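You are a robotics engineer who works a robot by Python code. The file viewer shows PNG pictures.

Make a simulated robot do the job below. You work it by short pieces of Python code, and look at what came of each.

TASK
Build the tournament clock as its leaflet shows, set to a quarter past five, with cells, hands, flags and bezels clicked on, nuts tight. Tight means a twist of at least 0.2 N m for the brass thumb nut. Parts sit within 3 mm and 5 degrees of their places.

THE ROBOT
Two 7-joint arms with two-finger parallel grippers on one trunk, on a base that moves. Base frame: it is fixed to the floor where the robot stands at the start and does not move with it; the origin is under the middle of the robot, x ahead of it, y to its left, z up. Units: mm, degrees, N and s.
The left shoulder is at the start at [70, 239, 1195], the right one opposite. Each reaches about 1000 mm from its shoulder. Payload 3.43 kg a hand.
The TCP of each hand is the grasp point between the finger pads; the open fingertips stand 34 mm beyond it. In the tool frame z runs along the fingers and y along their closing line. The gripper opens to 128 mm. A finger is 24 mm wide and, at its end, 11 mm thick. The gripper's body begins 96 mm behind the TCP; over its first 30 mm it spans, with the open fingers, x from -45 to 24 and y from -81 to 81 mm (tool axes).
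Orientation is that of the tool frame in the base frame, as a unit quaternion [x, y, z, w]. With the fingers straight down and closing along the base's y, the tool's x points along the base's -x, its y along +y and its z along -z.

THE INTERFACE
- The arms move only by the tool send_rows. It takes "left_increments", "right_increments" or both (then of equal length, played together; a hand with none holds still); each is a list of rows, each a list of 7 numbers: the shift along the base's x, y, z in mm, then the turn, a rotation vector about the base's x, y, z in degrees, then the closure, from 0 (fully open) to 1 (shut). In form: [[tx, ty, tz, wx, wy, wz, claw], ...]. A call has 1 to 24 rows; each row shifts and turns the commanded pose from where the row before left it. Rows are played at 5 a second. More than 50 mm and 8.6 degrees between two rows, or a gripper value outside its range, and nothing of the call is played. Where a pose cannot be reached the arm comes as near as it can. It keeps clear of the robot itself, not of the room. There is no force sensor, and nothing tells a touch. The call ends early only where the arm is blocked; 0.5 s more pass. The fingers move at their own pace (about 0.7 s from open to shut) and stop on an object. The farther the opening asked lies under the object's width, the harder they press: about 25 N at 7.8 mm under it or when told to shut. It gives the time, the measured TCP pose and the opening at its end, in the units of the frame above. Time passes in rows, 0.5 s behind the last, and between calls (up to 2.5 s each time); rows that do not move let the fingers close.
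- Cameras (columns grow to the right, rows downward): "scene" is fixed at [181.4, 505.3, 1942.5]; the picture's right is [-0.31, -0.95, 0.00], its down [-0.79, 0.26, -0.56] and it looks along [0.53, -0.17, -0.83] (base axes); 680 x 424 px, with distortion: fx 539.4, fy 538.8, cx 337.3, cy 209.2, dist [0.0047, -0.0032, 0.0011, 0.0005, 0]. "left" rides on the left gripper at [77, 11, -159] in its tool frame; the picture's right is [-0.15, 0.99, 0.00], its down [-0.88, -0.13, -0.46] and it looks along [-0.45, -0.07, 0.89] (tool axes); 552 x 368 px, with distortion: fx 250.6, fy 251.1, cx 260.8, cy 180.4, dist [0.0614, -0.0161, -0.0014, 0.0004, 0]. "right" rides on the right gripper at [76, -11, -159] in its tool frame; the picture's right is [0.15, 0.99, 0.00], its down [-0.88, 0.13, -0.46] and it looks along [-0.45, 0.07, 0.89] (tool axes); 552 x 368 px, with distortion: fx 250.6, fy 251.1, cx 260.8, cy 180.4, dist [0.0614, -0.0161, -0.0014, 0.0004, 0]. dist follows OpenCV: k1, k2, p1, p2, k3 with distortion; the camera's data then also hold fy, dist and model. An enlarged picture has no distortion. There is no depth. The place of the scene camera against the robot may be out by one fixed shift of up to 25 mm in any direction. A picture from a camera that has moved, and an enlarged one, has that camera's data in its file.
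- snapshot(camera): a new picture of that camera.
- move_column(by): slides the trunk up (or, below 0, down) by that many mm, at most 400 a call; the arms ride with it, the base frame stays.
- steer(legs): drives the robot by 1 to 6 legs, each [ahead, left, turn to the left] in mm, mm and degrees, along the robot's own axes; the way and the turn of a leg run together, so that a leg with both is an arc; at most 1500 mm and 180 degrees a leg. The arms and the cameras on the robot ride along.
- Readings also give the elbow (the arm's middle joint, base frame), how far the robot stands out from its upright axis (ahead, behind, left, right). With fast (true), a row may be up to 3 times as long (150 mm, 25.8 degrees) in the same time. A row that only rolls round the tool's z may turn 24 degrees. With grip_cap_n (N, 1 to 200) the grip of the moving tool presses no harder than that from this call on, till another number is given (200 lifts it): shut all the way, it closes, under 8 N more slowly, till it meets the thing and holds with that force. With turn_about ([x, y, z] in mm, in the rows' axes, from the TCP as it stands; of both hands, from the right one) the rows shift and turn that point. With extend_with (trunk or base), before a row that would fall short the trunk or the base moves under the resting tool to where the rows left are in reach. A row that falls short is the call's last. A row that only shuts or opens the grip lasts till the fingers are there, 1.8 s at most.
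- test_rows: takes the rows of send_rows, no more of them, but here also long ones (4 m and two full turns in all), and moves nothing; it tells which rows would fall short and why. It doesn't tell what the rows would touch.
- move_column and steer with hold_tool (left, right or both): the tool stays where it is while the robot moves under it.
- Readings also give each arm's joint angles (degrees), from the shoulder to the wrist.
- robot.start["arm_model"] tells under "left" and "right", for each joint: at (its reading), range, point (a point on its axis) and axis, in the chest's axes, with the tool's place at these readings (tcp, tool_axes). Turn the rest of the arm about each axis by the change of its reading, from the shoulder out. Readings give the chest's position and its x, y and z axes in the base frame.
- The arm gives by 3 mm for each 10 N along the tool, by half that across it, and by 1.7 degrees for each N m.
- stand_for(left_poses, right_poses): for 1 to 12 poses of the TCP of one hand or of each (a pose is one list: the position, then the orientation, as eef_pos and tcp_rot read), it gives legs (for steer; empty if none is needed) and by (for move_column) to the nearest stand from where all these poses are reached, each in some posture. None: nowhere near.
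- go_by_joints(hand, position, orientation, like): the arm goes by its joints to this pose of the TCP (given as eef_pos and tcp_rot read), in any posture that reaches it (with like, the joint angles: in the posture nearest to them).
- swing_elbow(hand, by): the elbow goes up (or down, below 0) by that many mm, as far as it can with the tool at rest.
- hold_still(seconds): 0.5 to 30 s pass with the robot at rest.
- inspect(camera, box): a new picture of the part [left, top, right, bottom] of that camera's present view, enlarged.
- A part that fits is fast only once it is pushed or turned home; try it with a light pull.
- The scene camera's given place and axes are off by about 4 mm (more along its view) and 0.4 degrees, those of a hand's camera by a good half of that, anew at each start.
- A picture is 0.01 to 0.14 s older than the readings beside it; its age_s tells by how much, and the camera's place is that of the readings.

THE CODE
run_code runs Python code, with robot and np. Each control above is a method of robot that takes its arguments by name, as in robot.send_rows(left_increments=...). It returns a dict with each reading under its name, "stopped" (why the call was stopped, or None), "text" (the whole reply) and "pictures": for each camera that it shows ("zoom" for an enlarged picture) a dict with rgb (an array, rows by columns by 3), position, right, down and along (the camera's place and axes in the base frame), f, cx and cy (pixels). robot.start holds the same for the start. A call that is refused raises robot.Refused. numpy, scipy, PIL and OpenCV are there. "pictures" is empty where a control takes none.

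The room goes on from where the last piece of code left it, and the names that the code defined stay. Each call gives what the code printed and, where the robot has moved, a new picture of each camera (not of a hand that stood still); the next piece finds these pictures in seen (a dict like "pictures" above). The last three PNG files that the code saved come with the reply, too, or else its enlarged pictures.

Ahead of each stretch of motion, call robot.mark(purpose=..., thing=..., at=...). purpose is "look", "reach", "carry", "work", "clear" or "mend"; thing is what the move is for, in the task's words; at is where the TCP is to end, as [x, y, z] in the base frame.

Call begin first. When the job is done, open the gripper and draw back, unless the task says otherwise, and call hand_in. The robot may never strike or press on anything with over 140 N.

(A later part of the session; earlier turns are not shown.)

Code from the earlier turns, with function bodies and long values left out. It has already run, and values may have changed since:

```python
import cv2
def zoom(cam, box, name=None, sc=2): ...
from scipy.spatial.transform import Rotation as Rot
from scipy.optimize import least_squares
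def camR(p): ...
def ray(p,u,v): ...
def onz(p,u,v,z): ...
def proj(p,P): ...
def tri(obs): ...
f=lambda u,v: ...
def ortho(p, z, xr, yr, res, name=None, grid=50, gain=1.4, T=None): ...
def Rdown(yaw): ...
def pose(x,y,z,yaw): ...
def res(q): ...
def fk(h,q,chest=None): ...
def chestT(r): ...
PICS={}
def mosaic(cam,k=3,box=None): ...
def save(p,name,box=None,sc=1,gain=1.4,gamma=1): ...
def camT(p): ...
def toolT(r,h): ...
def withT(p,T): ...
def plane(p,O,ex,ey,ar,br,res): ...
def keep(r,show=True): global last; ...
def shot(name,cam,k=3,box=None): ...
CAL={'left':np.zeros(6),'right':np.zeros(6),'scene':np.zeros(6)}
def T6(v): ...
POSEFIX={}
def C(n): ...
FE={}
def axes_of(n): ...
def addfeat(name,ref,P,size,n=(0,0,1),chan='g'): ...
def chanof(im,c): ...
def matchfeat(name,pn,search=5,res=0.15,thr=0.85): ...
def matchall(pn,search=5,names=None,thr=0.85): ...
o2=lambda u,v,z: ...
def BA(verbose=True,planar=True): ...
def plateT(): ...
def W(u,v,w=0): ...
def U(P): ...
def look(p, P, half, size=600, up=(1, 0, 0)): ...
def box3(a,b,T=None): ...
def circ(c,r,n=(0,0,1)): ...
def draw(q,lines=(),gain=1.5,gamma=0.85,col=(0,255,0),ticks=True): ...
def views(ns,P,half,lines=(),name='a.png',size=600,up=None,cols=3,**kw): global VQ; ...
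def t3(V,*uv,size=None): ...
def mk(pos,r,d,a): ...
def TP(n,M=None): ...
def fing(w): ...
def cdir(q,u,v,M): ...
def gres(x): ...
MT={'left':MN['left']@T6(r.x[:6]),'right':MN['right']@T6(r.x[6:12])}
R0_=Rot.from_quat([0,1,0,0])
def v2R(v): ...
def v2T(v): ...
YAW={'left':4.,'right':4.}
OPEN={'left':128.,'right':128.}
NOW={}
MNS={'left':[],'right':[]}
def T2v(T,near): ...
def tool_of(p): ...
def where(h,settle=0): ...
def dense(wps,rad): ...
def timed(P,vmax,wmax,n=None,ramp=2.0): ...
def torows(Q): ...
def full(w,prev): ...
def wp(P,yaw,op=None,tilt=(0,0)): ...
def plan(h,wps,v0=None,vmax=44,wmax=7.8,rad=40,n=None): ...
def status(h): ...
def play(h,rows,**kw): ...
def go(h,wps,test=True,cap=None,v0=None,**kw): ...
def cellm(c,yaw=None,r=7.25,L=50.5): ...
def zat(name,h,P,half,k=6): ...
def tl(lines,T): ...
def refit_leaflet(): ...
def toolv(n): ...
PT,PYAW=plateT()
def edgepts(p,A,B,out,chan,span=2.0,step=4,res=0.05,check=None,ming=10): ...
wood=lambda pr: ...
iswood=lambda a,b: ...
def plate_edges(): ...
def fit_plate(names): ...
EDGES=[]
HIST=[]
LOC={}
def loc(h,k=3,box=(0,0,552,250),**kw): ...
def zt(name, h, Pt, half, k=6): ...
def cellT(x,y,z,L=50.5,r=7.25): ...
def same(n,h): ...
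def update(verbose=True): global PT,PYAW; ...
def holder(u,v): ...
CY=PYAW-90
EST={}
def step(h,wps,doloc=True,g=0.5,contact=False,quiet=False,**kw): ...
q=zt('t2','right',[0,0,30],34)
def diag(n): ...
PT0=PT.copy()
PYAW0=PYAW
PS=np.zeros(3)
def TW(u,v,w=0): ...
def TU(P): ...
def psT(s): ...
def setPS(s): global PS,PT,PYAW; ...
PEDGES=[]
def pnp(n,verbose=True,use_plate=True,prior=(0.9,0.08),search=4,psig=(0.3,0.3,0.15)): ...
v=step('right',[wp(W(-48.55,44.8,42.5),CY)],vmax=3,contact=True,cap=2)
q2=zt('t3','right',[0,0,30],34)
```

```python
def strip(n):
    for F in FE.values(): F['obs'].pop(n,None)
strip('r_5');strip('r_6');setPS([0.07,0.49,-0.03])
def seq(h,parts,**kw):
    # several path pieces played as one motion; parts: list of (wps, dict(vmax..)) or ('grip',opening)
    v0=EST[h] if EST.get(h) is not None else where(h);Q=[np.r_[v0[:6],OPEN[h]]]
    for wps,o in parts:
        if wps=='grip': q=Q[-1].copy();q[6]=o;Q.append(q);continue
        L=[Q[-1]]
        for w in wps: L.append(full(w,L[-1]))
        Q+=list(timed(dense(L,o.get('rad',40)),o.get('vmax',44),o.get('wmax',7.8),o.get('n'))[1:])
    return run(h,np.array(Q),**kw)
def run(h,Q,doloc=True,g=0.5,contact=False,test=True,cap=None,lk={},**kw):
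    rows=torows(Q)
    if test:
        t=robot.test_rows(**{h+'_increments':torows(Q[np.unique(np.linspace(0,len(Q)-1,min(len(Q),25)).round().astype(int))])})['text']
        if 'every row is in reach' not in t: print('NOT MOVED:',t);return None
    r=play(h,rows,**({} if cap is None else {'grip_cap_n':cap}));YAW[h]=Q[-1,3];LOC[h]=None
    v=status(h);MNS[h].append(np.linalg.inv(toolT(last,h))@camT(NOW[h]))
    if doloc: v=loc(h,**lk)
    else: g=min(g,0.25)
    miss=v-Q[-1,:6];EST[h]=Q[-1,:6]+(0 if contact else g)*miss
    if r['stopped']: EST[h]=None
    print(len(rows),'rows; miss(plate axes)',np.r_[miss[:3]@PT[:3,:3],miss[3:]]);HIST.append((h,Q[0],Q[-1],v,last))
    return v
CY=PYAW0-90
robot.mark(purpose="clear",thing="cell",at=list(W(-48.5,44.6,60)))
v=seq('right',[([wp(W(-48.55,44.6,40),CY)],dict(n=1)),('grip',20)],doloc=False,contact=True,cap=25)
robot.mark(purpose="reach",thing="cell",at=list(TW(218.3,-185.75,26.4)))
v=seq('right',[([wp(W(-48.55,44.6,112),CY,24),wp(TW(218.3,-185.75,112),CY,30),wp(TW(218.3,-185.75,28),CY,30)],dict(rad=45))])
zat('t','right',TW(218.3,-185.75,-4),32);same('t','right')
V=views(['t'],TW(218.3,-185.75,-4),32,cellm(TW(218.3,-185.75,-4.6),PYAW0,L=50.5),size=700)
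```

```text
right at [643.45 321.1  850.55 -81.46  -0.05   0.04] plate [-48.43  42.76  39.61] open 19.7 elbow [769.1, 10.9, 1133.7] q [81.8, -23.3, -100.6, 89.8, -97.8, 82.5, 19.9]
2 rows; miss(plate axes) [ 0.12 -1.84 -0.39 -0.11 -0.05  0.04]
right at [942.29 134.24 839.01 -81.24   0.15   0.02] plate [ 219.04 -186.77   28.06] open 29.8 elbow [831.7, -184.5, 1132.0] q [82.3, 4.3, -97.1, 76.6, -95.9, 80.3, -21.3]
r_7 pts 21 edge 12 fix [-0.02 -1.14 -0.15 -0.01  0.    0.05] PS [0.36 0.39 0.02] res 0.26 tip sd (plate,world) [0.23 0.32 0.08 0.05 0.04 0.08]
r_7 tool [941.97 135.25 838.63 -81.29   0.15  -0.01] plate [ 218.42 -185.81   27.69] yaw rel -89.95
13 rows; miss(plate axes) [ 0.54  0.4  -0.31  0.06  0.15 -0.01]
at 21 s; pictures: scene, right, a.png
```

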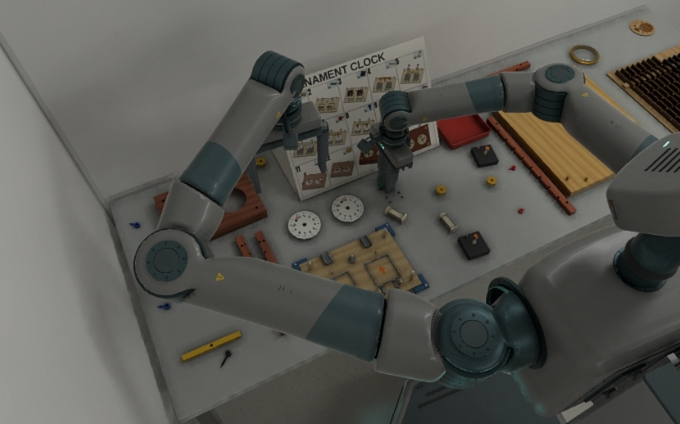

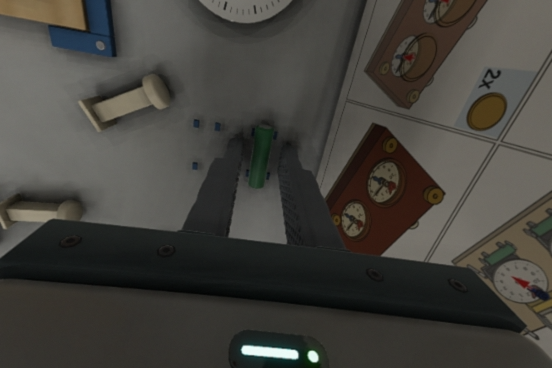

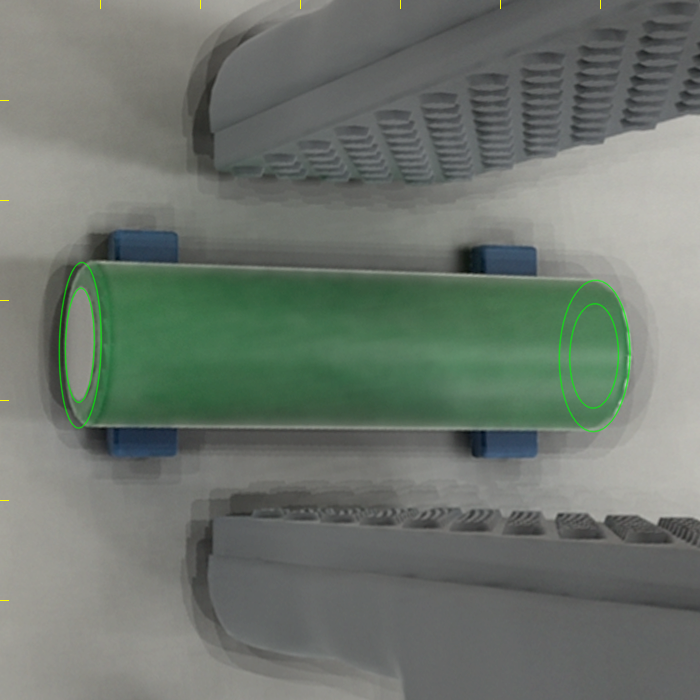

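```python
v=seq('right',[([wp(TW(218.3,-185.8,26.4),CY,18)],dict(n=1)),('grip',0)],doloc=False,contact=True,cap=25)
robot.mark(purpose="carry",thing="cell",at=list(W(-48.7,-45.3,40)))
CY=PYAW-90
v=seq('right',[([wp(TW(218.3,-185.8,118),CY),wp(W(-48.7,-45.3,118),CY),wp(W(-48.7,-45.3,58),CY)],dict(rad=45))])
zat('t','right',W(-48.7,-45.3,10),45);same('t','right')
V=views(['t','R1z'],W(-48.7,-35,7),25,holder(-48.7,-45.3),size=640)
q=zt('t2','right',[0,0,30],30);V=views([q],[0,0,30],30,cellT(0.1,0,31),size=700,up=(1,0,0),name='b.png')
```

```text
right at [941.04 135.66 838.52 -81.2    0.15  -0.01] plate [ 217.57 -185.26   27.57] open 13.1 elbow [832.6, -183.7, 1132.2] q [82.2, 4.3, -97.1, 76.6, -96.0, 80.3, -21.3]
2 rows; miss(plate axes) [-0.32  0.99  1.17  0.15  0.15 -0.01]
right at [657.57 234.21 870.33 -81.24   0.14  -0.01] plate [-47.81 -45.12  59.39] open 13.1 elbow [809.6, -68.6, 1144.3] q [83.6, -11.7, -98.9, 106.4, -98.6, 84.3, 24.4]
r_8 pts 11 edge 72 fix [-0.27  0.2  -0.44 -0.01 -0.02  0.  ] PS [ 0.32  0.5  -0.03] res 0.30 tip sd (plate,world) [0.05 0.12 0.15 0.12 0.19 0.15]
r_8 tool [657.24 234.11 870.82 -81.25   0.13   0.01] plate [-48.07 -45.32  59.88] yaw rel -89.87
12 rows; miss(plate axes) [0.55 0.12 1.88 0.08 0.13 0.01]
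at 25 s; pictures: scene, right, a.png, b.png
```

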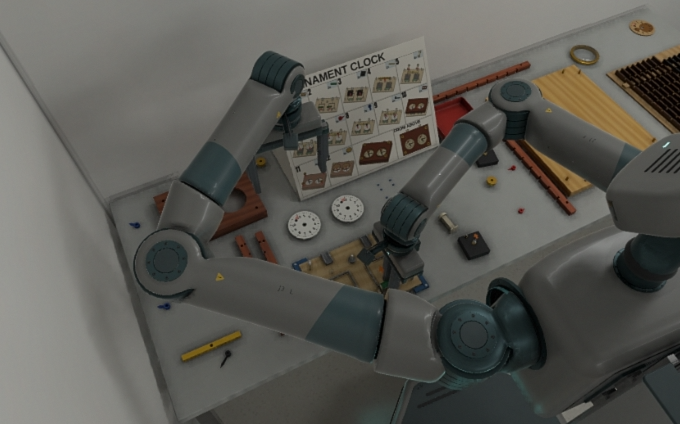

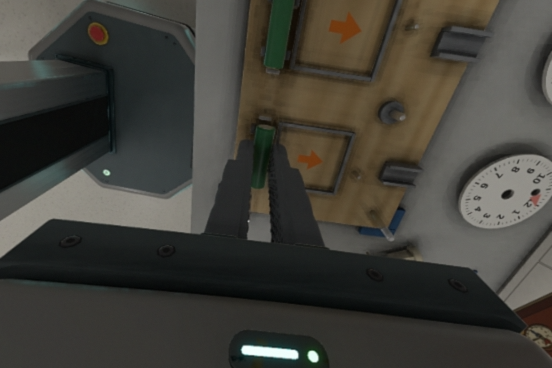

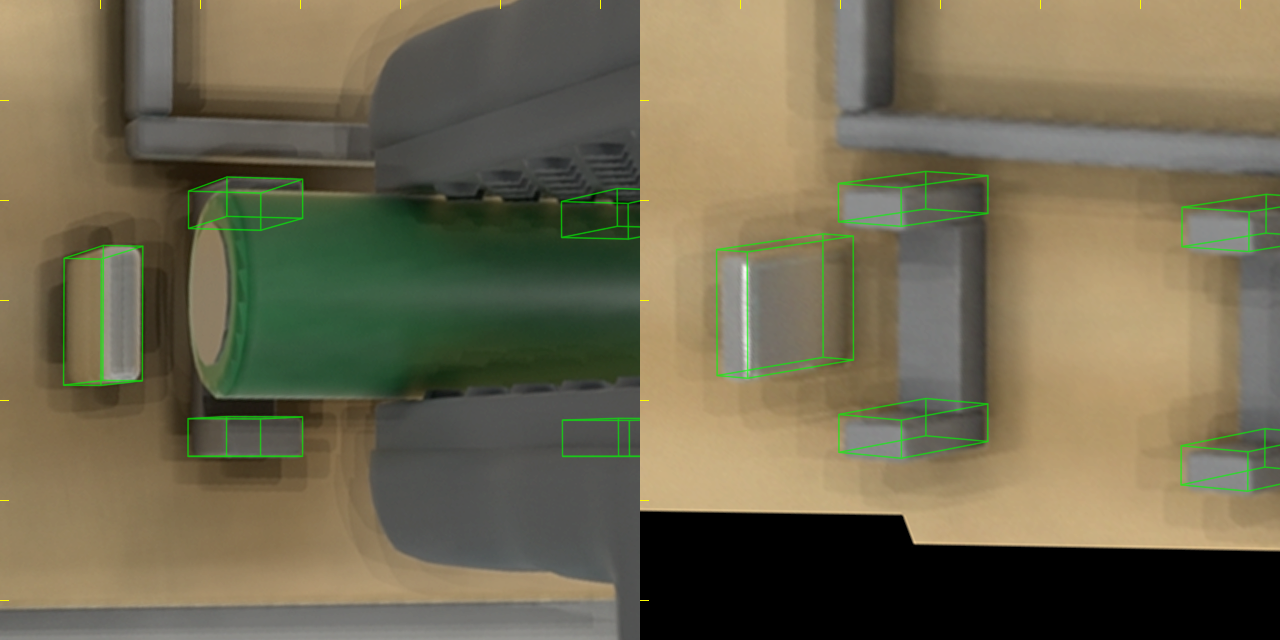

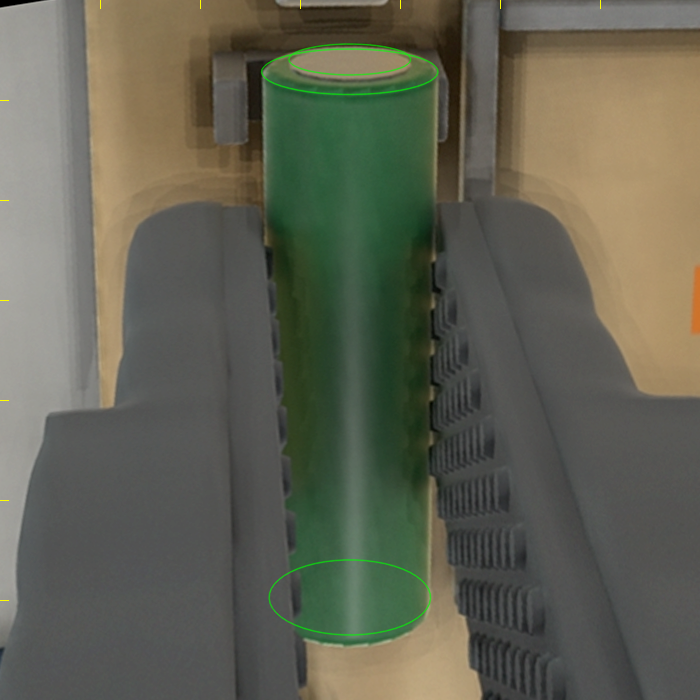

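```python
CY=PYAW-90
robot.mark(purpose="work",thing="cell",at=list(W(-48.7,-45.2,39)))
v=seq('right',[([wp(W(-48.7,-45.15,36.5),CY)],dict(vmax=5))],contact=True)
q=zt('t2','right',[0,0,30],34)
V=views([q],[0,0,30],34,cellT(0.1,0,31),size=700,up=(1,0,0),name='b.png')
```

```text
right at [656.91 232.68 852.51 -81.21  -0.02  -0.19] plate [-48.62 -46.69  41.56] open 13.1 elbow [804.9, -67.3, 1133.9] q [82.0, -11.8, -100.7, 105.7, -100.4, 83.3, 24.4]
r_9 pts 9 edge 69 fix [-0.1  -0.87  0.21  0.13 -0.08  0.06] PS [0.13 0.13 0.02] res 0.40 tip sd (plate,world) [0.05 0.15 0.17 0.14 0.22 0.17]
r_9 tool [656.29 233.56 851.75 -81.3    0.09  -0.11] plate [-48.95 -45.31  40.81] yaw rel -89.97
7 rows; miss(plate axes) [-0.39 -0.57  4.31  0.08  0.09 -0.11]
at 26 s; pictures: scene, right, b.png
```

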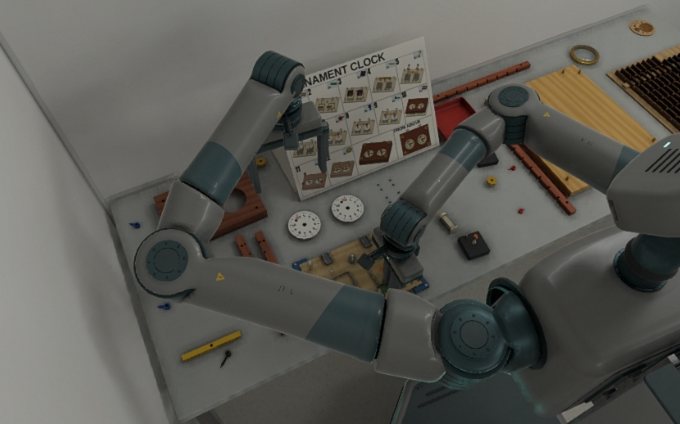

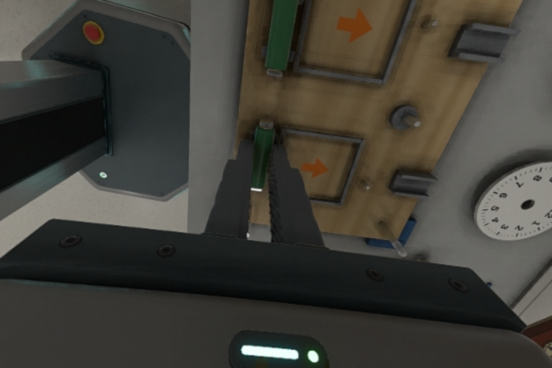

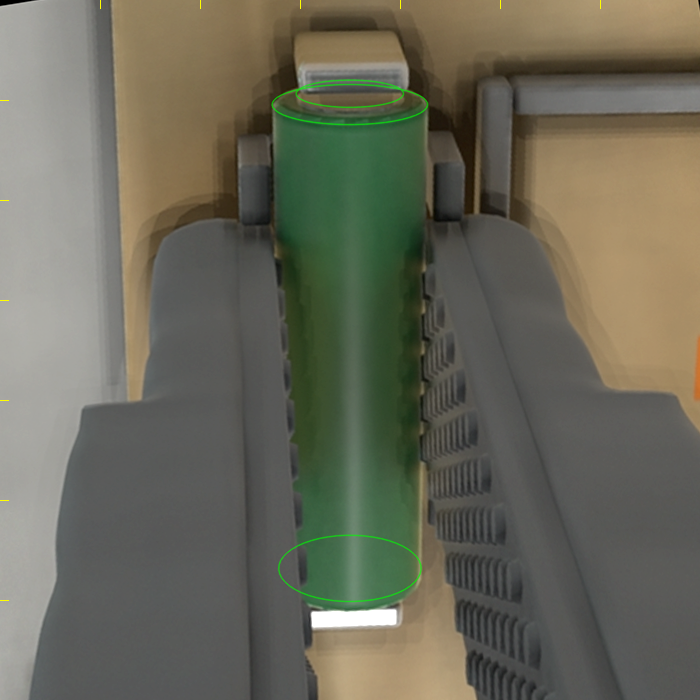

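```python
ps=PS.copy()
v=seq('right',[([wp(W(-48.85,-45.3,42.5),CY)],dict(vmax=3))],contact=True,cap=2)
q2=zt('t3','right',[0,0,30],34);V=views([q,q2],[0,0,30],34,cellT(0.1,0,31),size=700,up=(1,0,0),name='b.png')
diag(LOC['right'][0])
```

```text
right at [656.03 233.14 852.31 -81.31  -0.06  -0.1 ] plate [-49.27 -45.69  41.37] open 13.8 elbow [803.5, -66.1, 1133.9] q [82.1, -11.7, -100.6, 105.8, -100.3, 83.4, 24.3]
r_10 pts 9 edge 69 fix [ 0.36 -0.4   0.49  0.03  0.07  0.09] PS [ 0.1  -0.25  0.1 ] res 0.75 tip sd (plate,world) [0.05 0.13 0.19 0.15 0.24 0.19]
r_10 tool [656.52 233.5  851.66 -81.36  -0.    -0.19] plate [-48.77 -44.94  40.71] yaw rel -90.11
5 rows; miss(plate axes) [ 0.12 -0.1  -1.79  0.02 -0.   -0.19]
dB1 [ 0.15 -0.13]; dB2 [ 0.07 -0.07]; dB3 [-0.01 -0.  ]; dB4 [-0.04  0.02]; dB5 [-0.07  0.06]; dB6 [-0.05  0.06]; dB7 [-0.    0.02]; dB8 [ 0.01 -0.  ]; arR [0.46 0.06]; 
near 27 0.09 0.03 -0.07; far 36 -0.03 -0.03 0.04; right 23 0.32 -0.04 -0.08;
at 27 s; pictures: scene, b.png
```

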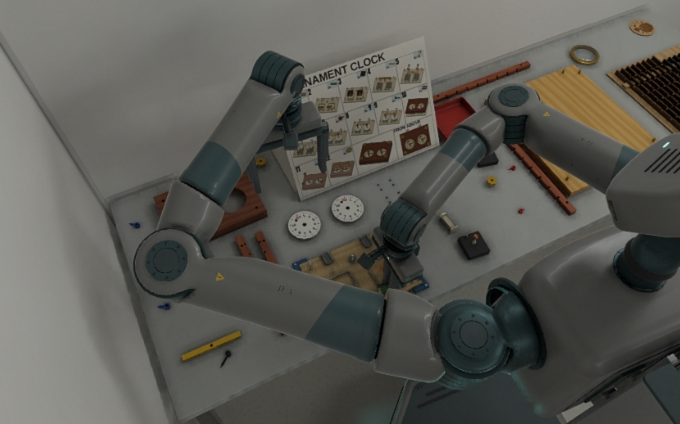

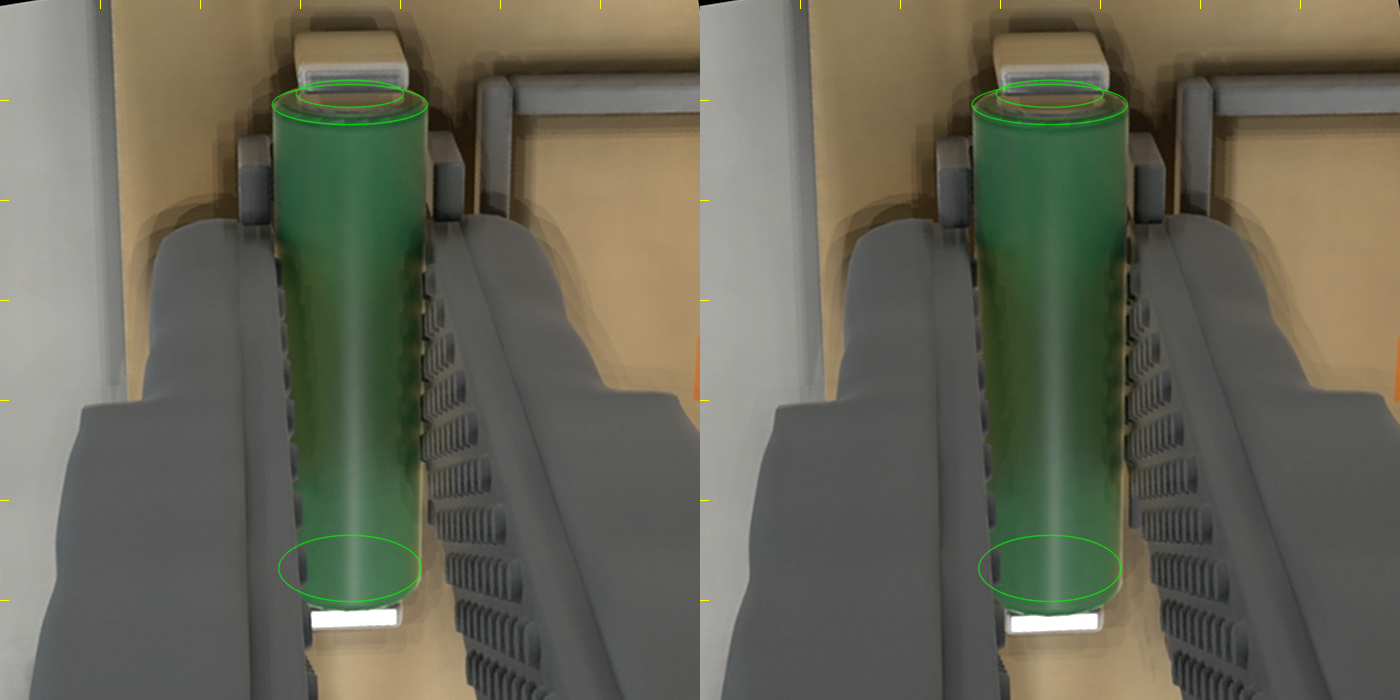

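```python
def pnp_sel(n,world,prior=(2,0.5)):
    p0=PICS[n];h=p0['cam'];T0=camT(p0)@T6(CAL[h]);p=C(n)
    ks=[k for k in FE if n in FE[k]['obs'] and (('pl' not in FE[k])==world)]
    P=np.array([FE[k]['P'] for k in ks]).reshape(-1,3);uv=np.array([FE[k]['obs'][n] for k in ks]).reshape(-1,2);E=[]
    if not world:
        for A,B,o in plate_edges().values():
            for Pe,t,q,g_ in edgepts(p,A,B,o,wood,span=2,check=iswood,step=3): E.append((Pe,(B-A)/np.linalg.norm(B-A),[(q[0]-p0['cx'])/p0['f'],(q[1]-p0['cy'])/p0['f'],1]))
    EP,ED,EQ=[np.array([e_[i] for e_ in E]).reshape(-1,3) for i in range(3)]
    def res(x):
        T=T0@T6(x);c=(P-T[:3,3])@T[:3,:3]
        r1=((c[:,:2]/c[:,2:]-(uv-[p0['cx'],p0['cy']])/p0['f'])*c[:,2:]).ravel()/0.04
        nn_=np.cross(EQ@T[:3,:3].T,ED);nn_/=np.linalg.norm(nn_,axis=1)[:,None]+1e-12
        return np.r_[r1,((EP-T[:3,3])*nn_).sum(1)/0.1,x/np.repeat(prior,3)]
    r=least_squares(res,POSEFIX[n],loss='soft_l1');v=T2v(T0@T6(r.x)@np.linalg.inv(MT[h]),YAW[h])
    print(n,'world' if world else 'plate',len(ks),len(E),U(v[:3]),v[3:]);return v
for n in('r_5','r_6'): matchall(n,2)
for n in('r_5','r_6','r_9','r_10'): pnp_sel(n,True,(1,.1));pnp_sel(n,False)
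strip('r_5');strip('r_6')
```

```text
r_5 world 7 0 [-48.67  44.86  39.13] [-81.05  -0.05  -0.13]
r_5 plate 1 122 [-48.79  44.06  38.86] [-80.91  -0.1   -0.22]
r_6 world 7 0 [-48.07  44.95  41.96] [-81.36  -0.22   0.06]
r_6 plate 1 120 [-49.24  44.16  39.16] [-81.23  -0.08  -0.99]
r_9 world 8 0 [-49.18 -44.88  41.23] [-81.28   0.09  -0.05]
r_9 plate 1 118 [-48.85 -45.23  41.04] [-81.23   0.08  -0.01]
r_10 world 8 0 [-48.7  -45.28  41.46] [-81.28   0.    -0.01]
r_10 plate 1 119 [-49.02 -45.38  39.81] [-81.29   0.11  -0.54]
at 27 s; pictures: none, as the robot has not moved
```

```python
strip('r_10');setPS([0.13,0.13,0.02])
shot('S2','scene',6,[420,125,540,275])
VA=views(['R0f','R2','S2','L0f'],[700,0,812],48,size=640,cols=2,up=(1,0,0),gain=2.2)
VB=views(['R1','S2'],[950,-155,812],48,size=700,name='b.png',up=(1,0,0),gain=2.2)
```

```text
at 27 s; pictures: a.png, b.png
```

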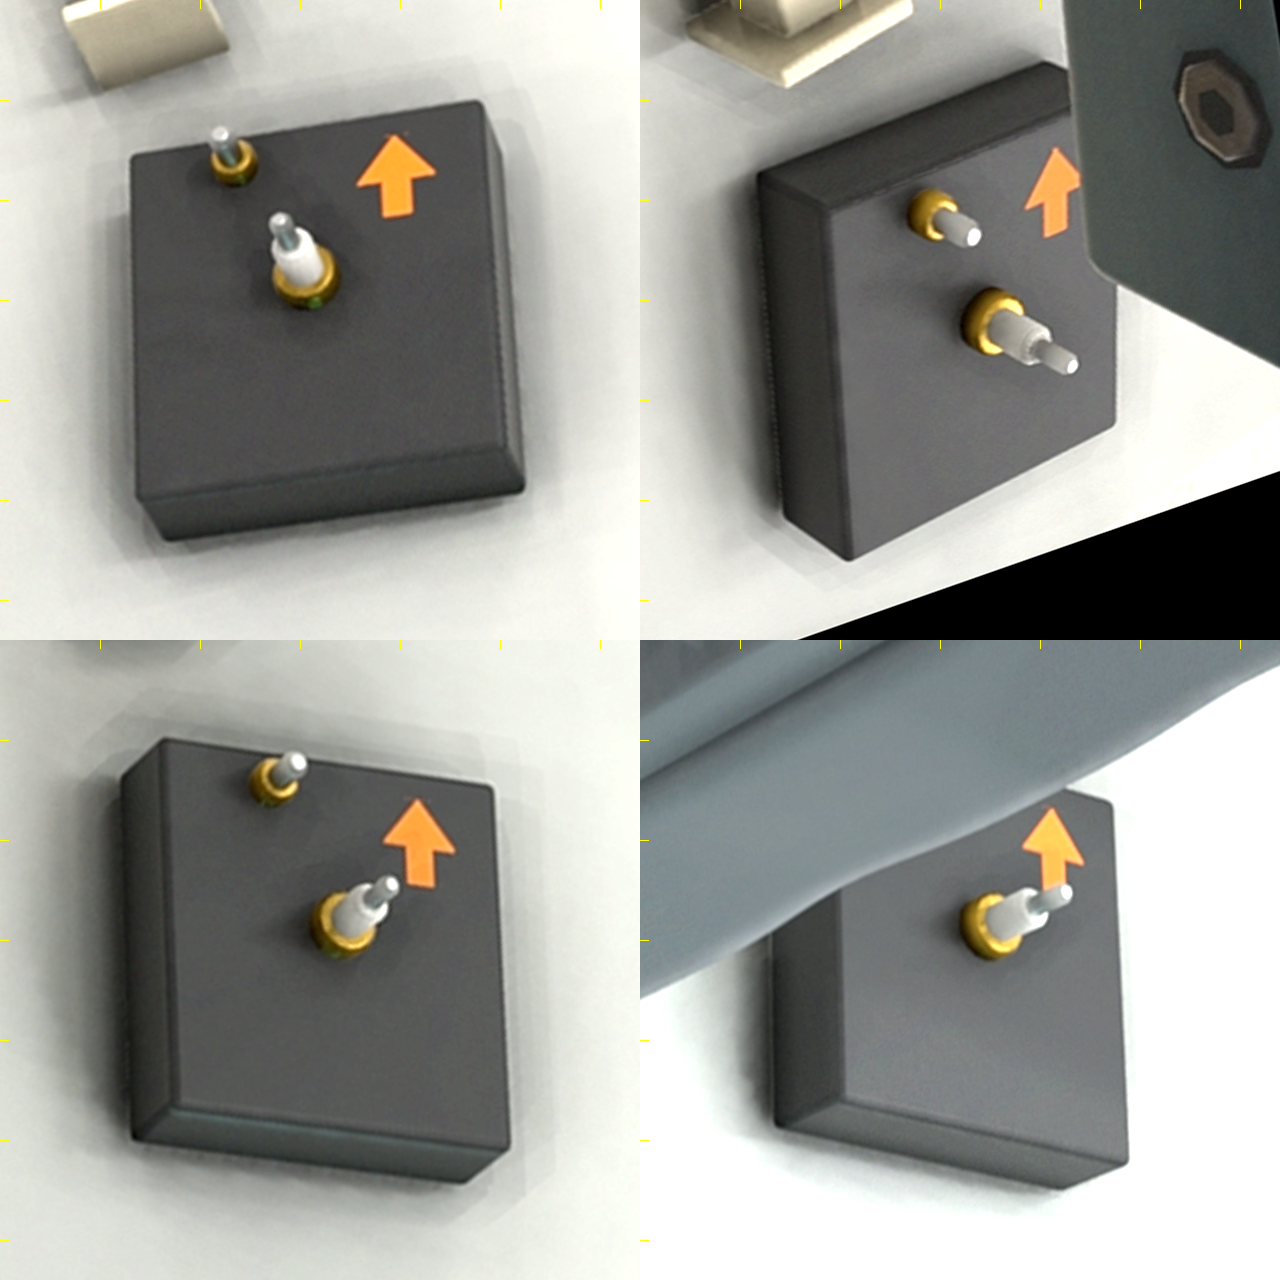

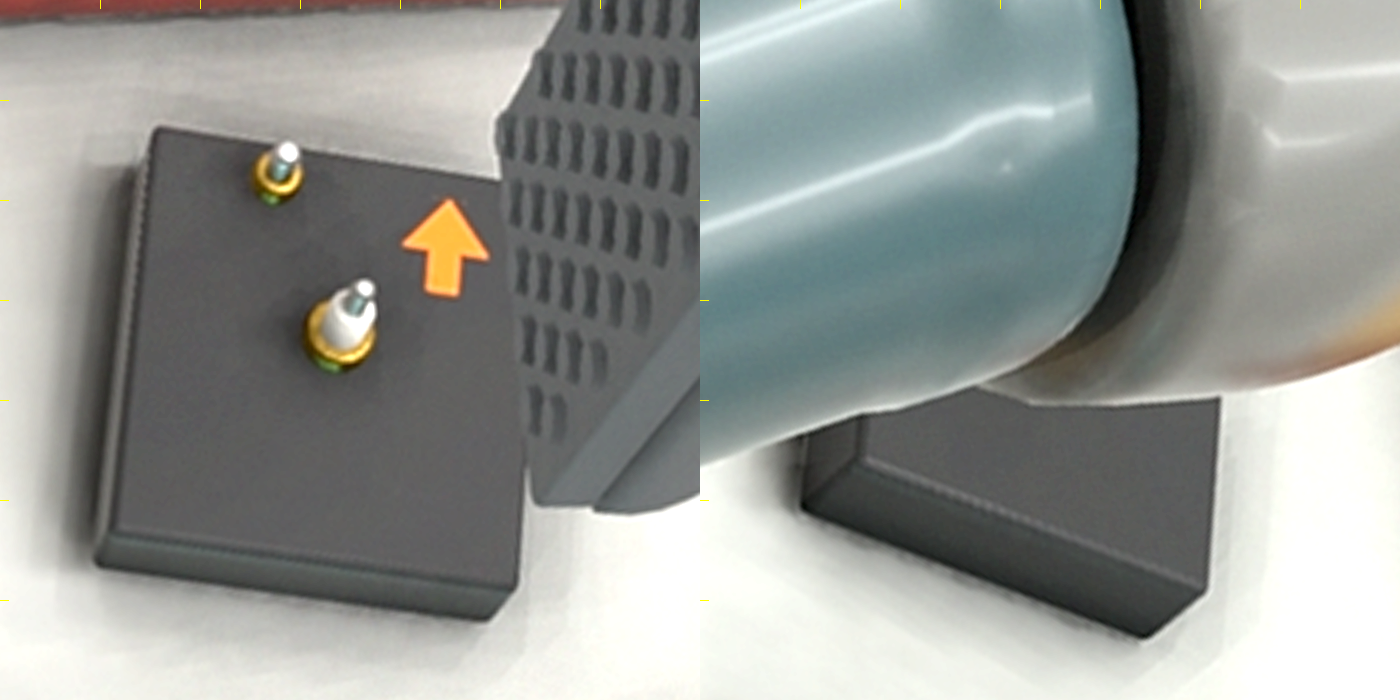

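```python
mt=t3(VA,(280,220),(1070,366),(390,886),(1062,893));ft=t3(VA,(220,133),(973,237),(295,762),None)
c1=t3(VA,(130,156),(829,210),(165,738),None);c2=t3(VA,(482,100),None,(494,786),(1112,802));c3=t3(VA,(506,445),(1117,423),(511,1147),(1129,1161));c4=t3(VA,(137,494),(848,561),(174,1105),(843,1100))
t3(VA,(164,541),(783,517),(131,1140),(775,1127))
mc=t3(VA,(305,271),(1000,325),(347,921),(998,922));fc=t3(VA,(233,158),(939,218),(277,779),None);t3(VA,(290,245),(1037,348),(367,903),(1030,908))
cA=(c1+c2+c3+c4)/4;d_=(c1-c4)+(c2-c3);d2=(c1-c2)+(c4-c3);yA=(np.degrees(np.arctan2(d_[1],d_[0]))+np.degrees(np.arctan2(-d2[0],d2[1])))/2
print(cA,yA,np.linalg.norm(d_)/2,np.linalg.norm(d2)/2)
RA=Rot.from_euler('z',yA,degrees=True).as_matrix();print((mt-cA)@RA,(ft-cA)@RA,(mc-cA)@RA,(fc-cA)@RA)
cs=[onz(VB[0],*uv,cA[2]) for uv in[(155,126),(519,587),(113,532)]];print(cs)
cB=(cs[0]+cs[1])/2;d_=cs[0]-cs[2];d2=cs[2]-cs[1];yB=(np.degrees(np.arctan2(d_[1],d_[0]))+np.degrees(np.arctan2(-d2[0],d2[1])))/2;print(cB,yB,onz(VB[0],364,288,mt[2]))
def pocket(u,v,i=28.6,o=31.5,h=4.1): return box3([u-i,v-i,h],[u+i,v+i,h],PT)+box3([u-o,v-o,h],[u+o,v+o,h],PT)
V=views(['r_8','r_9'],W(-1.5,-52,4),42,pocket(-1.6,-52.1),size=900)
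```

```text
plate [ -38.02 -283.14   25.41] world [702.94   0.09 836.35] err [0.57 0.08 0.5  0.36]
plate [ -15.3  -275.05   17.42] world [724.19  11.52 828.36] err [0.46 0.06 0.44]
plate [  -7.73 -259.23    6.73] world [729.29  28.29 817.67] err [0.44 0.39 0.42]
plate [ -13.65 -313.78    6.22] world [731.65 -26.52 817.17] err [0.21 0.28 0.2 ]
plate [ -72.06 -307.12    6.36] world [672.9  -28.75 817.3 ] err [0.22 0.06 0.32 0.23]
plate [ -66.07 -252.61    6.4 ] world [670.61  26.04 817.34] err [0.77 0.29 0.4  0.48]
plate [ -66.05 -252.33   -9.31] world [670.59  26.33 801.63] err [0.44 0.28 0.32 0.23]
plate [ -37.87 -283.23   10.28] world [703.1    0.02 821.22] err [0.26 0.09 0.37 0.15]
plate [ -15.25 -275.22   10.11] world [724.26  11.35 821.05] err [0.31 0.16 0.31]
plate [ -38.09 -282.88   18.37] world [702.84   0.34 829.32] err [0.47 0.15 0.35 0.34]
[701.11  -0.23 817.37] 2.308630564712364 58.753398588990365 54.85232778684728
[ 1.84  0.25 18.98] [23.53 10.81 10.99] [2.   0.18 3.85] [23.6  10.65  3.68]
[array([ 978.71, -126.61,  817.37]), array([ 915.75, -176.95,  817.37]), array([ 919.88, -122.16,  817.37])]
[ 947.23 -151.78  817.37] -4.3192263724185445 [ 949.3  -151.91  836.35]
at 27 s; pictures: a.png
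```

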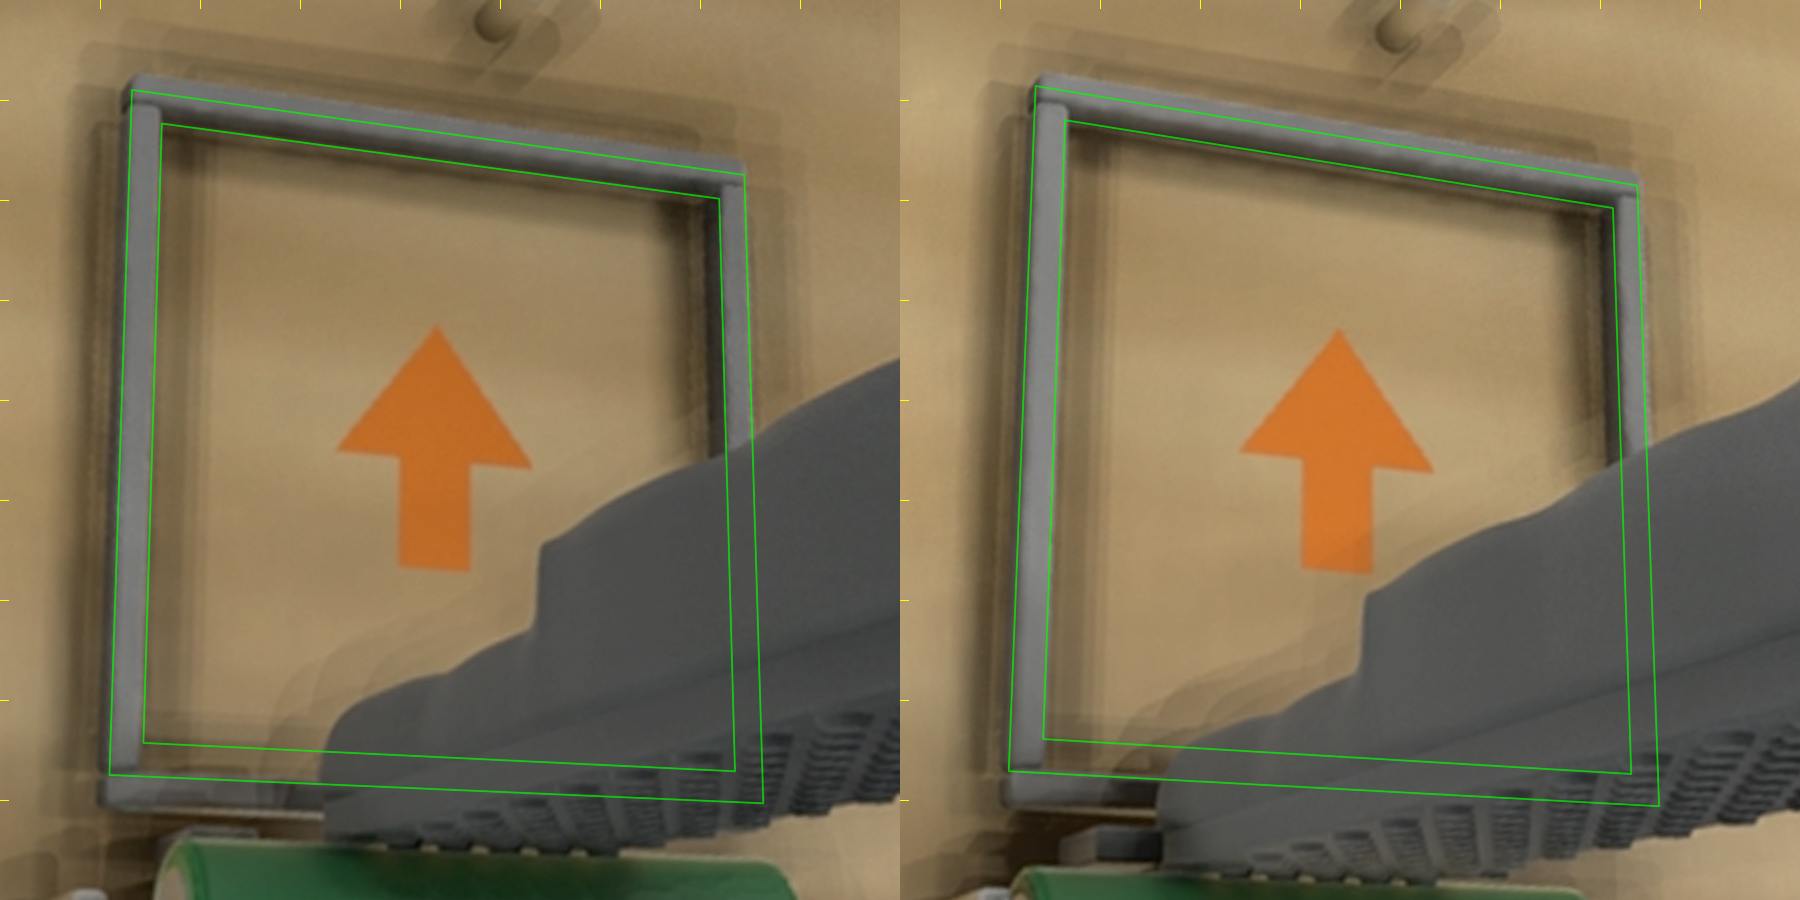

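```python
CY=PYAW-90
robot.mark(purpose="clear",thing="cell",at=list(W(-48.8,-45.3,60)))
v=seq('right',[([wp(W(-48.85,-45.3,40),CY)],dict(n=1)),('grip',20)],doloc=False,contact=True,cap=25)
robot.mark(purpose="reach",thing="movement",at=[701.1,-0.2,842.5])
v=seq('right',[([wp(W(-48.85,-45.3,115),CY,24),wp([701.1,-0.2,925],yA-8,72),wp([701.1,-0.2,842.5],yA,72)],dict(rad=40))],doloc=False)
def movm(T,zt_=0):
    L=box3([-30,-28,-17],[30,28,0],T)
    for c,r in(((2,0,19),1.5),((2,0,12),3.2),((2,0,3.8),5),((23.5,10.7,11),1.6),((23.5,10.7,3.8),3.5)): L+=tl(circ(c,r),T)
    return L
def PoseT(P,yaw): return T6(np.array([*P[:3],0,0,yaw],float))
zat('t','right',cA,45,4)
V=views(['t'],cA,50,movm(PoseT(cA+[0,0,.3],yA)),size=900,gain=2)
```

```text
right at [655.03 233.61 850.69 -81.31  -0.14  -0.02] plate [-50.19 -45.07  39.75] open 19.5 elbow [805.2, -65.8, 1133.7] q [82.0, -11.8, -100.8, 105.6, -100.4, 83.3, 24.3]
2 rows; miss(plate axes) [-1.34  0.23 -0.25  0.02 -0.14 -0.02]
right at [698.32  -0.04 840.79   2.01  -0.01  -0.22] plate [ -42.61 -282.58   29.85] open 72.3 elbow [823.8, -309.7, 1135.0] q [83.1, 20.9, -105.0, 132.8, -107.0, 81.9, -63.7]
15 rows; miss(plate axes) [-2.72  0.57 -1.71 -0.3  -0.01 -0.22]
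at 32 s; pictures: scene, right, a.png
```

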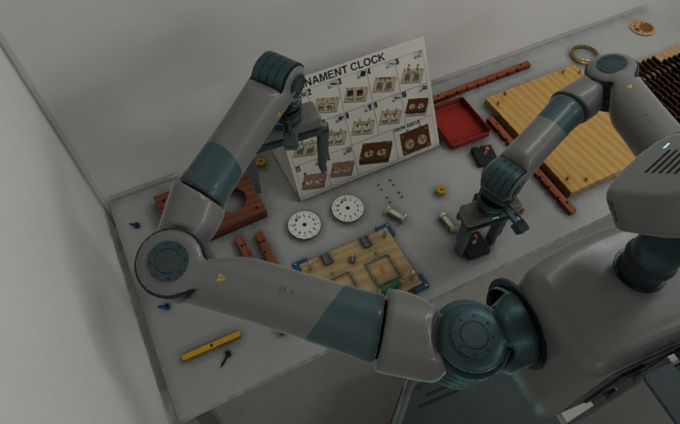

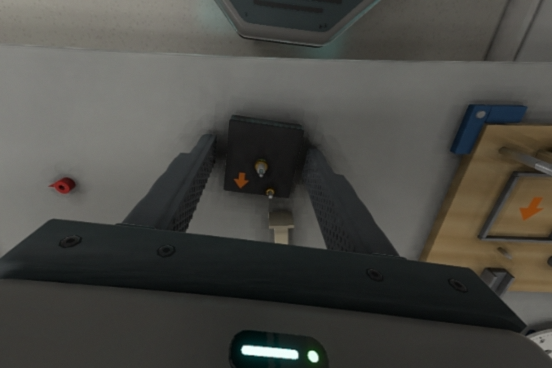

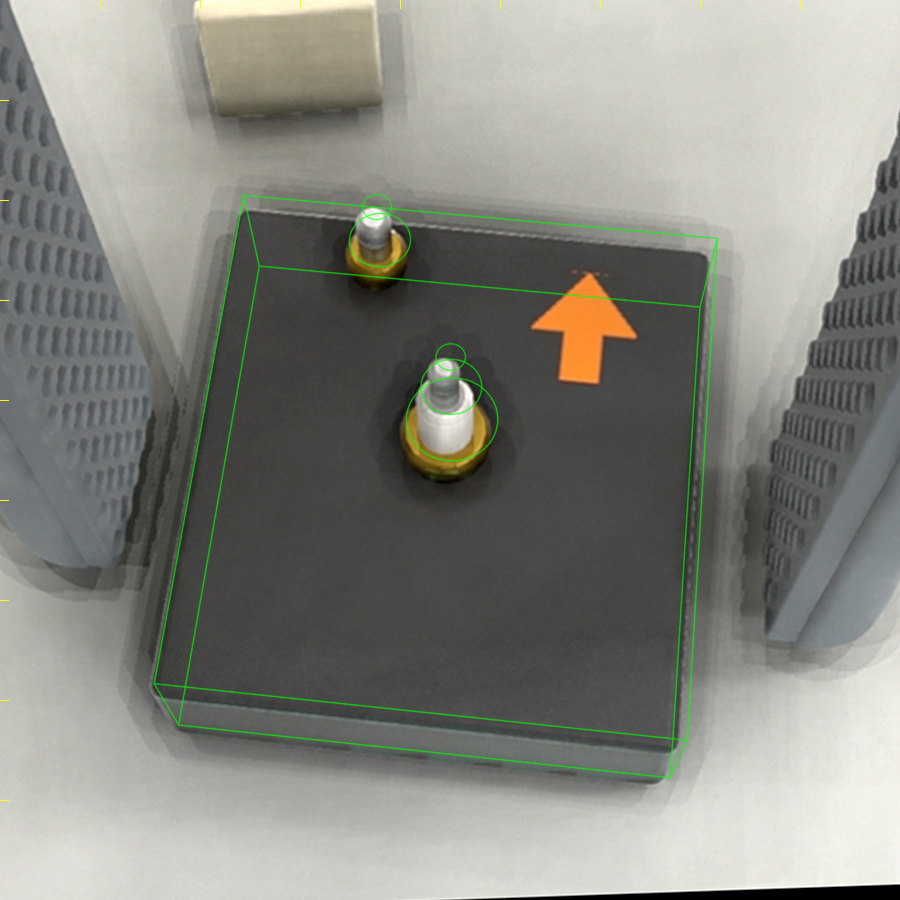

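```python
v=loc('right');same('t','right');print(FE['jNR'])
Vc=views(['t'],cA,50,movm(PoseT(cA+[0,0,.3],yA)),size=900,gain=2)
print(HIST[-1][2], v-HIST[-1][2][:6])
```

```text
r_11 pts 1 edge 30 fix [-0.7   1.44 -0.16 -0.01 -0.02 -0.  ] PS [0.14 0.12 0.03] res 0.41 tip sd (plate,world) [0.32 0.28 0.35 0.2  0.08 0.35]
r_11 tool [699.68  -0.56 841.61   2.    -0.02  -0.24] plate [ -41.43 -283.27   30.67] yaw rel -6.68
{'P': array([634.97, 154.11, 808.  ]), 'n': array([0., 0., 1.]), 'size': 4, 'ref': 'S1', 'obs': {'S1': array([1282.22,  857.78])}, 'chan': 'g'}
[701.1   -0.2  842.5    2.31   0.     0.    72.  ] [-1.42 -0.36 -0.89 -0.3  -0.02 -0.24]
at 32 s; pictures: a.png
```

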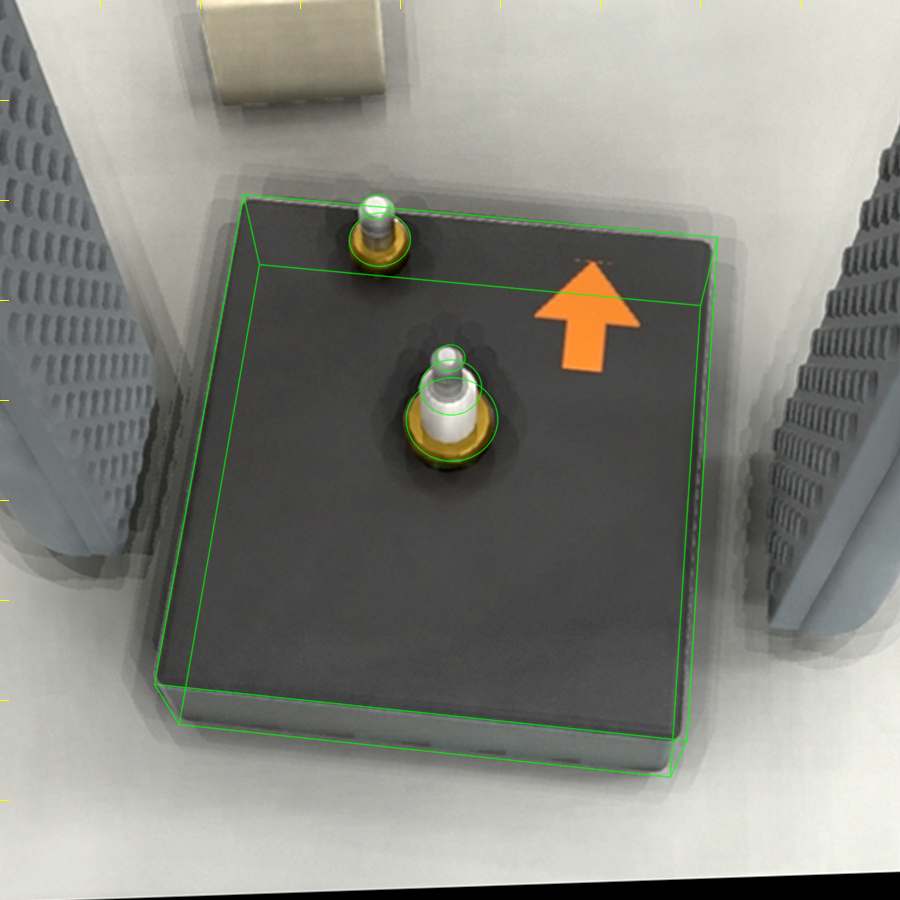

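```python
def blob(p,P,half,chan,res=0.05,n=(0,0,1),frac=0.5):
    ex,ey=axes_of(n);im=plane(p,P,ex,ey,(-half,half+res/2),(-half,half+res/2),res).astype(np.float32);c=cv2.GaussianBlur(chan(im),(0,0),2)
    m=c.shape[0]//2;k=int(0.6/res);hi=np.median(c[m-k:m+k,m-k:m+k]);lo=np.median(np.r_[c[0],c[-1],c[:,0],c[:,-1]])
    nl,lab,st,cen=cv2.connectedComponentsWithStats(((c-lo)/(hi-lo)>frac).astype(np.uint8));i=lab[m,m]
    return np.array(P)+ex*(cen[i][0]*res-half)+ey*(cen[i][1]*res-half),np.sqrt(st[i,4]/np.pi)*res
red=lambda im:im[...,0]
Pj=TW(-77.91,-124.6,-2.1)
obs=[]
for n in('r_11','S1p'):
    Q,r_=blob(C(n),Pj,4,red);print(TU(Q),r_);obs.append((C(n),*proj(C(n),Q)))
X,e_=tri(obs);print(TU(X),e_)
addfeat('jNR','r_11',onz(*obs[0],Pj[2]),4);FE['jNR']['fixed']=True
EST['right']=HIST[-1][2][:6]+0.6*(v-HIST[-1][2][:6])
FE['mA']['gone']=True
g0=LOC['right'][1].copy()
v=seq('right',[('grip',0)],doloc=False,contact=True,cap=25)
robot.mark(purpose="carry",thing="movement",at=list(W(-2,52.05,40)))
p0=EST['right'][:3]
v=seq('right',[([wp([p0[0],p0[1],TW(0,0,125)[2]],yA),wp(W(-3.5,52.05,125),PYAW),wp(W(-3.5,52.05,56),PYAW)],dict(rad=40))])
def T_in(x,y,z,yaw=0):
    T=np.eye(4);T[:3,:3]=(R0_.inv()*Rot.from_euler('z',yaw,degrees=True)).as_matrix();T[:3,3]=[x,y,z];return T
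q=zt('t2','right',[0,0,24],42,5)
V=views([q],[0,0,24],42,movm(T_in(-1.45,0,23.9)),size=900,up=(-1,0,0),gain=2)
```

```text
[ -77.98 -124.87   -2.1 ] 2.740242729225939
[ -78.53 -125.3    -2.1 ] 2.463448392009455
[ -78.32 -125.2    -1.83] [0.2849732758364418, 0.28497327583646426]
right at [698.95  -0.32 842.39   2.03  -0.08  -0.23] plate [ -42.11 -282.92   31.45] open 55.0 elbow [820.9, -308.9, 1138.8] q [83.2, 20.8, -105.0, 132.6, -106.7, 81.9, -63.9]
1 rows; miss(plate axes) [-1.27  0.29  0.43 -0.09 -0.07 -0.09]
right at [687.21 335.21 868.98   8.69  -0.12   0.21] plate [-3.06 50.53 58.04] open 55.0 elbow [772.9, 10.3, 1157.6] q [85.1, -23.3, -99.6, 82.6, -93.3, 81.8, -77.9]
r_12 pts 3 edge 119 fix [ 0.81  0.1   0.75  0.07 -0.06 -0.08] PS [-0.13 -0.05  0.1 ] res 0.72 tip sd (plate,world) [0.04 0.07 0.09 0.09 0.2  0.09]
r_12 tool [687.24 335.88 868.27   8.73  -0.23   0.26] plate [-2.61 51.36 57.32] yaw rel -0.01
13 rows; miss(plate axes) [ 0.57 -0.86  1.32  0.05 -0.23  0.26]
at 36 s; pictures: scene, right, a.png
```

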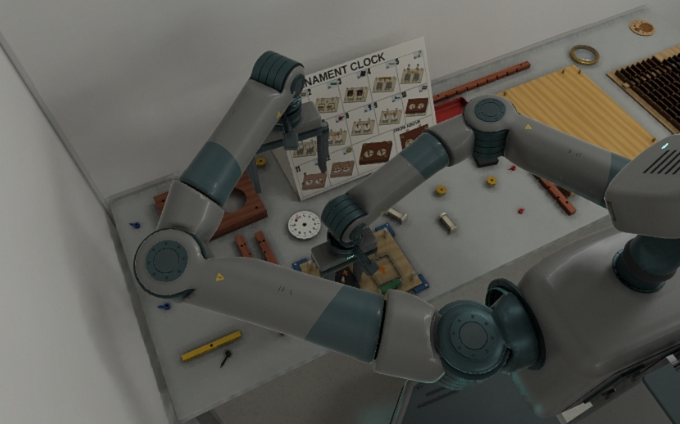

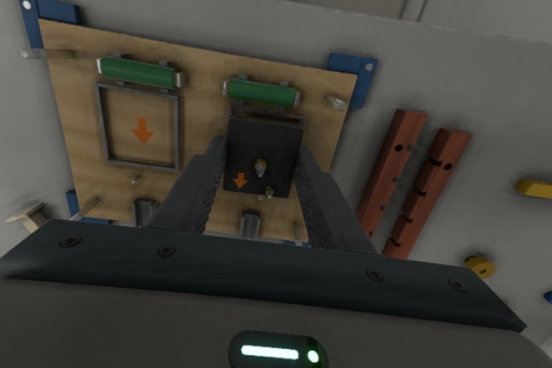

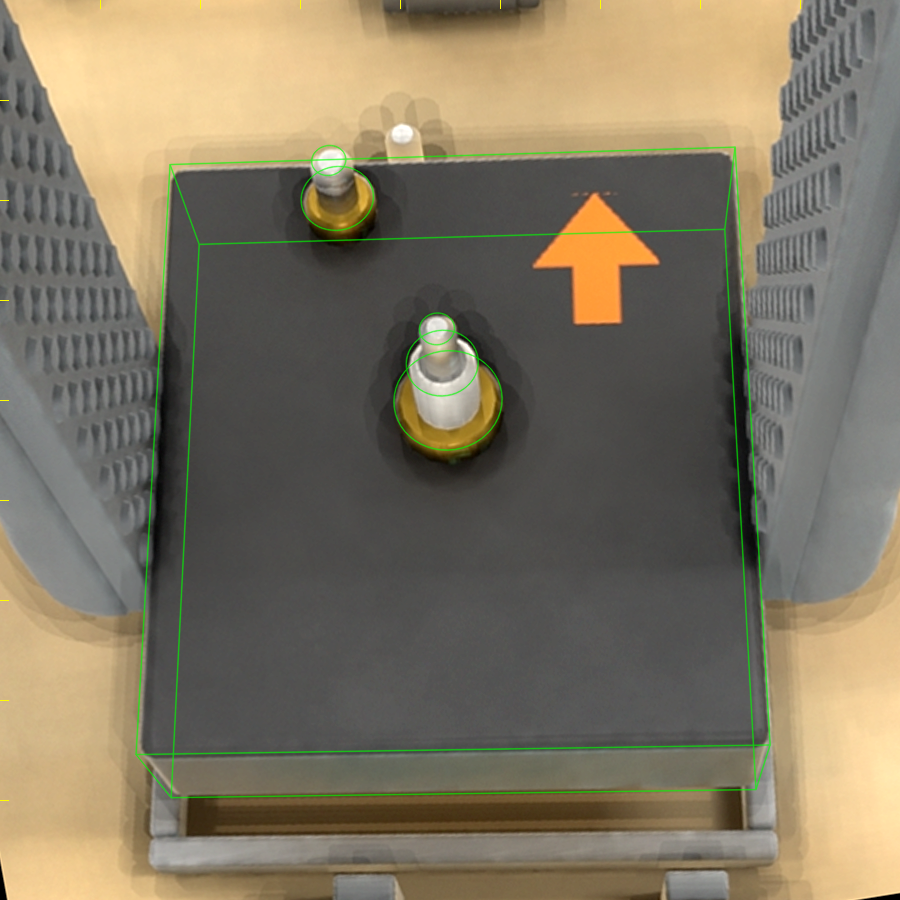

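```python
n=LOC['right'][0];diag(n)
def pocket(u,v,h=4.1): return box3([u-30.6,v-28.6,h],[u+30.6,v+28.6,h],PT)+box3([u-33.6,v-31.6,h],[u+33.6,v+31.6,h],PT)
V=views(['t2',n],W(-2,52,4),45,pocket(-2,52.05)+pocket(-2,-52.05)+cellm(W(-48.6,44.7,9)),size=900)
V=views([n],W(-20,-52,4),55,pocket(-2,52.05)+pocket(-2,-52.05)+cellm(W(-48.7,-45.3,9)),size=900,name='b.png')
```

```text
jNL [0.   0.24]; jNR [ 0.04 -0.17]; arR [ 0.26 -0.01]; 
near 57 -0.01 0.03 0.06; far 32 0.02 0.03 0.11; left 23 0.03 -0.11 -0.15; right 41 -0.05 -0.05 0.05;
at 36 s; pictures: a.png, b.png
```

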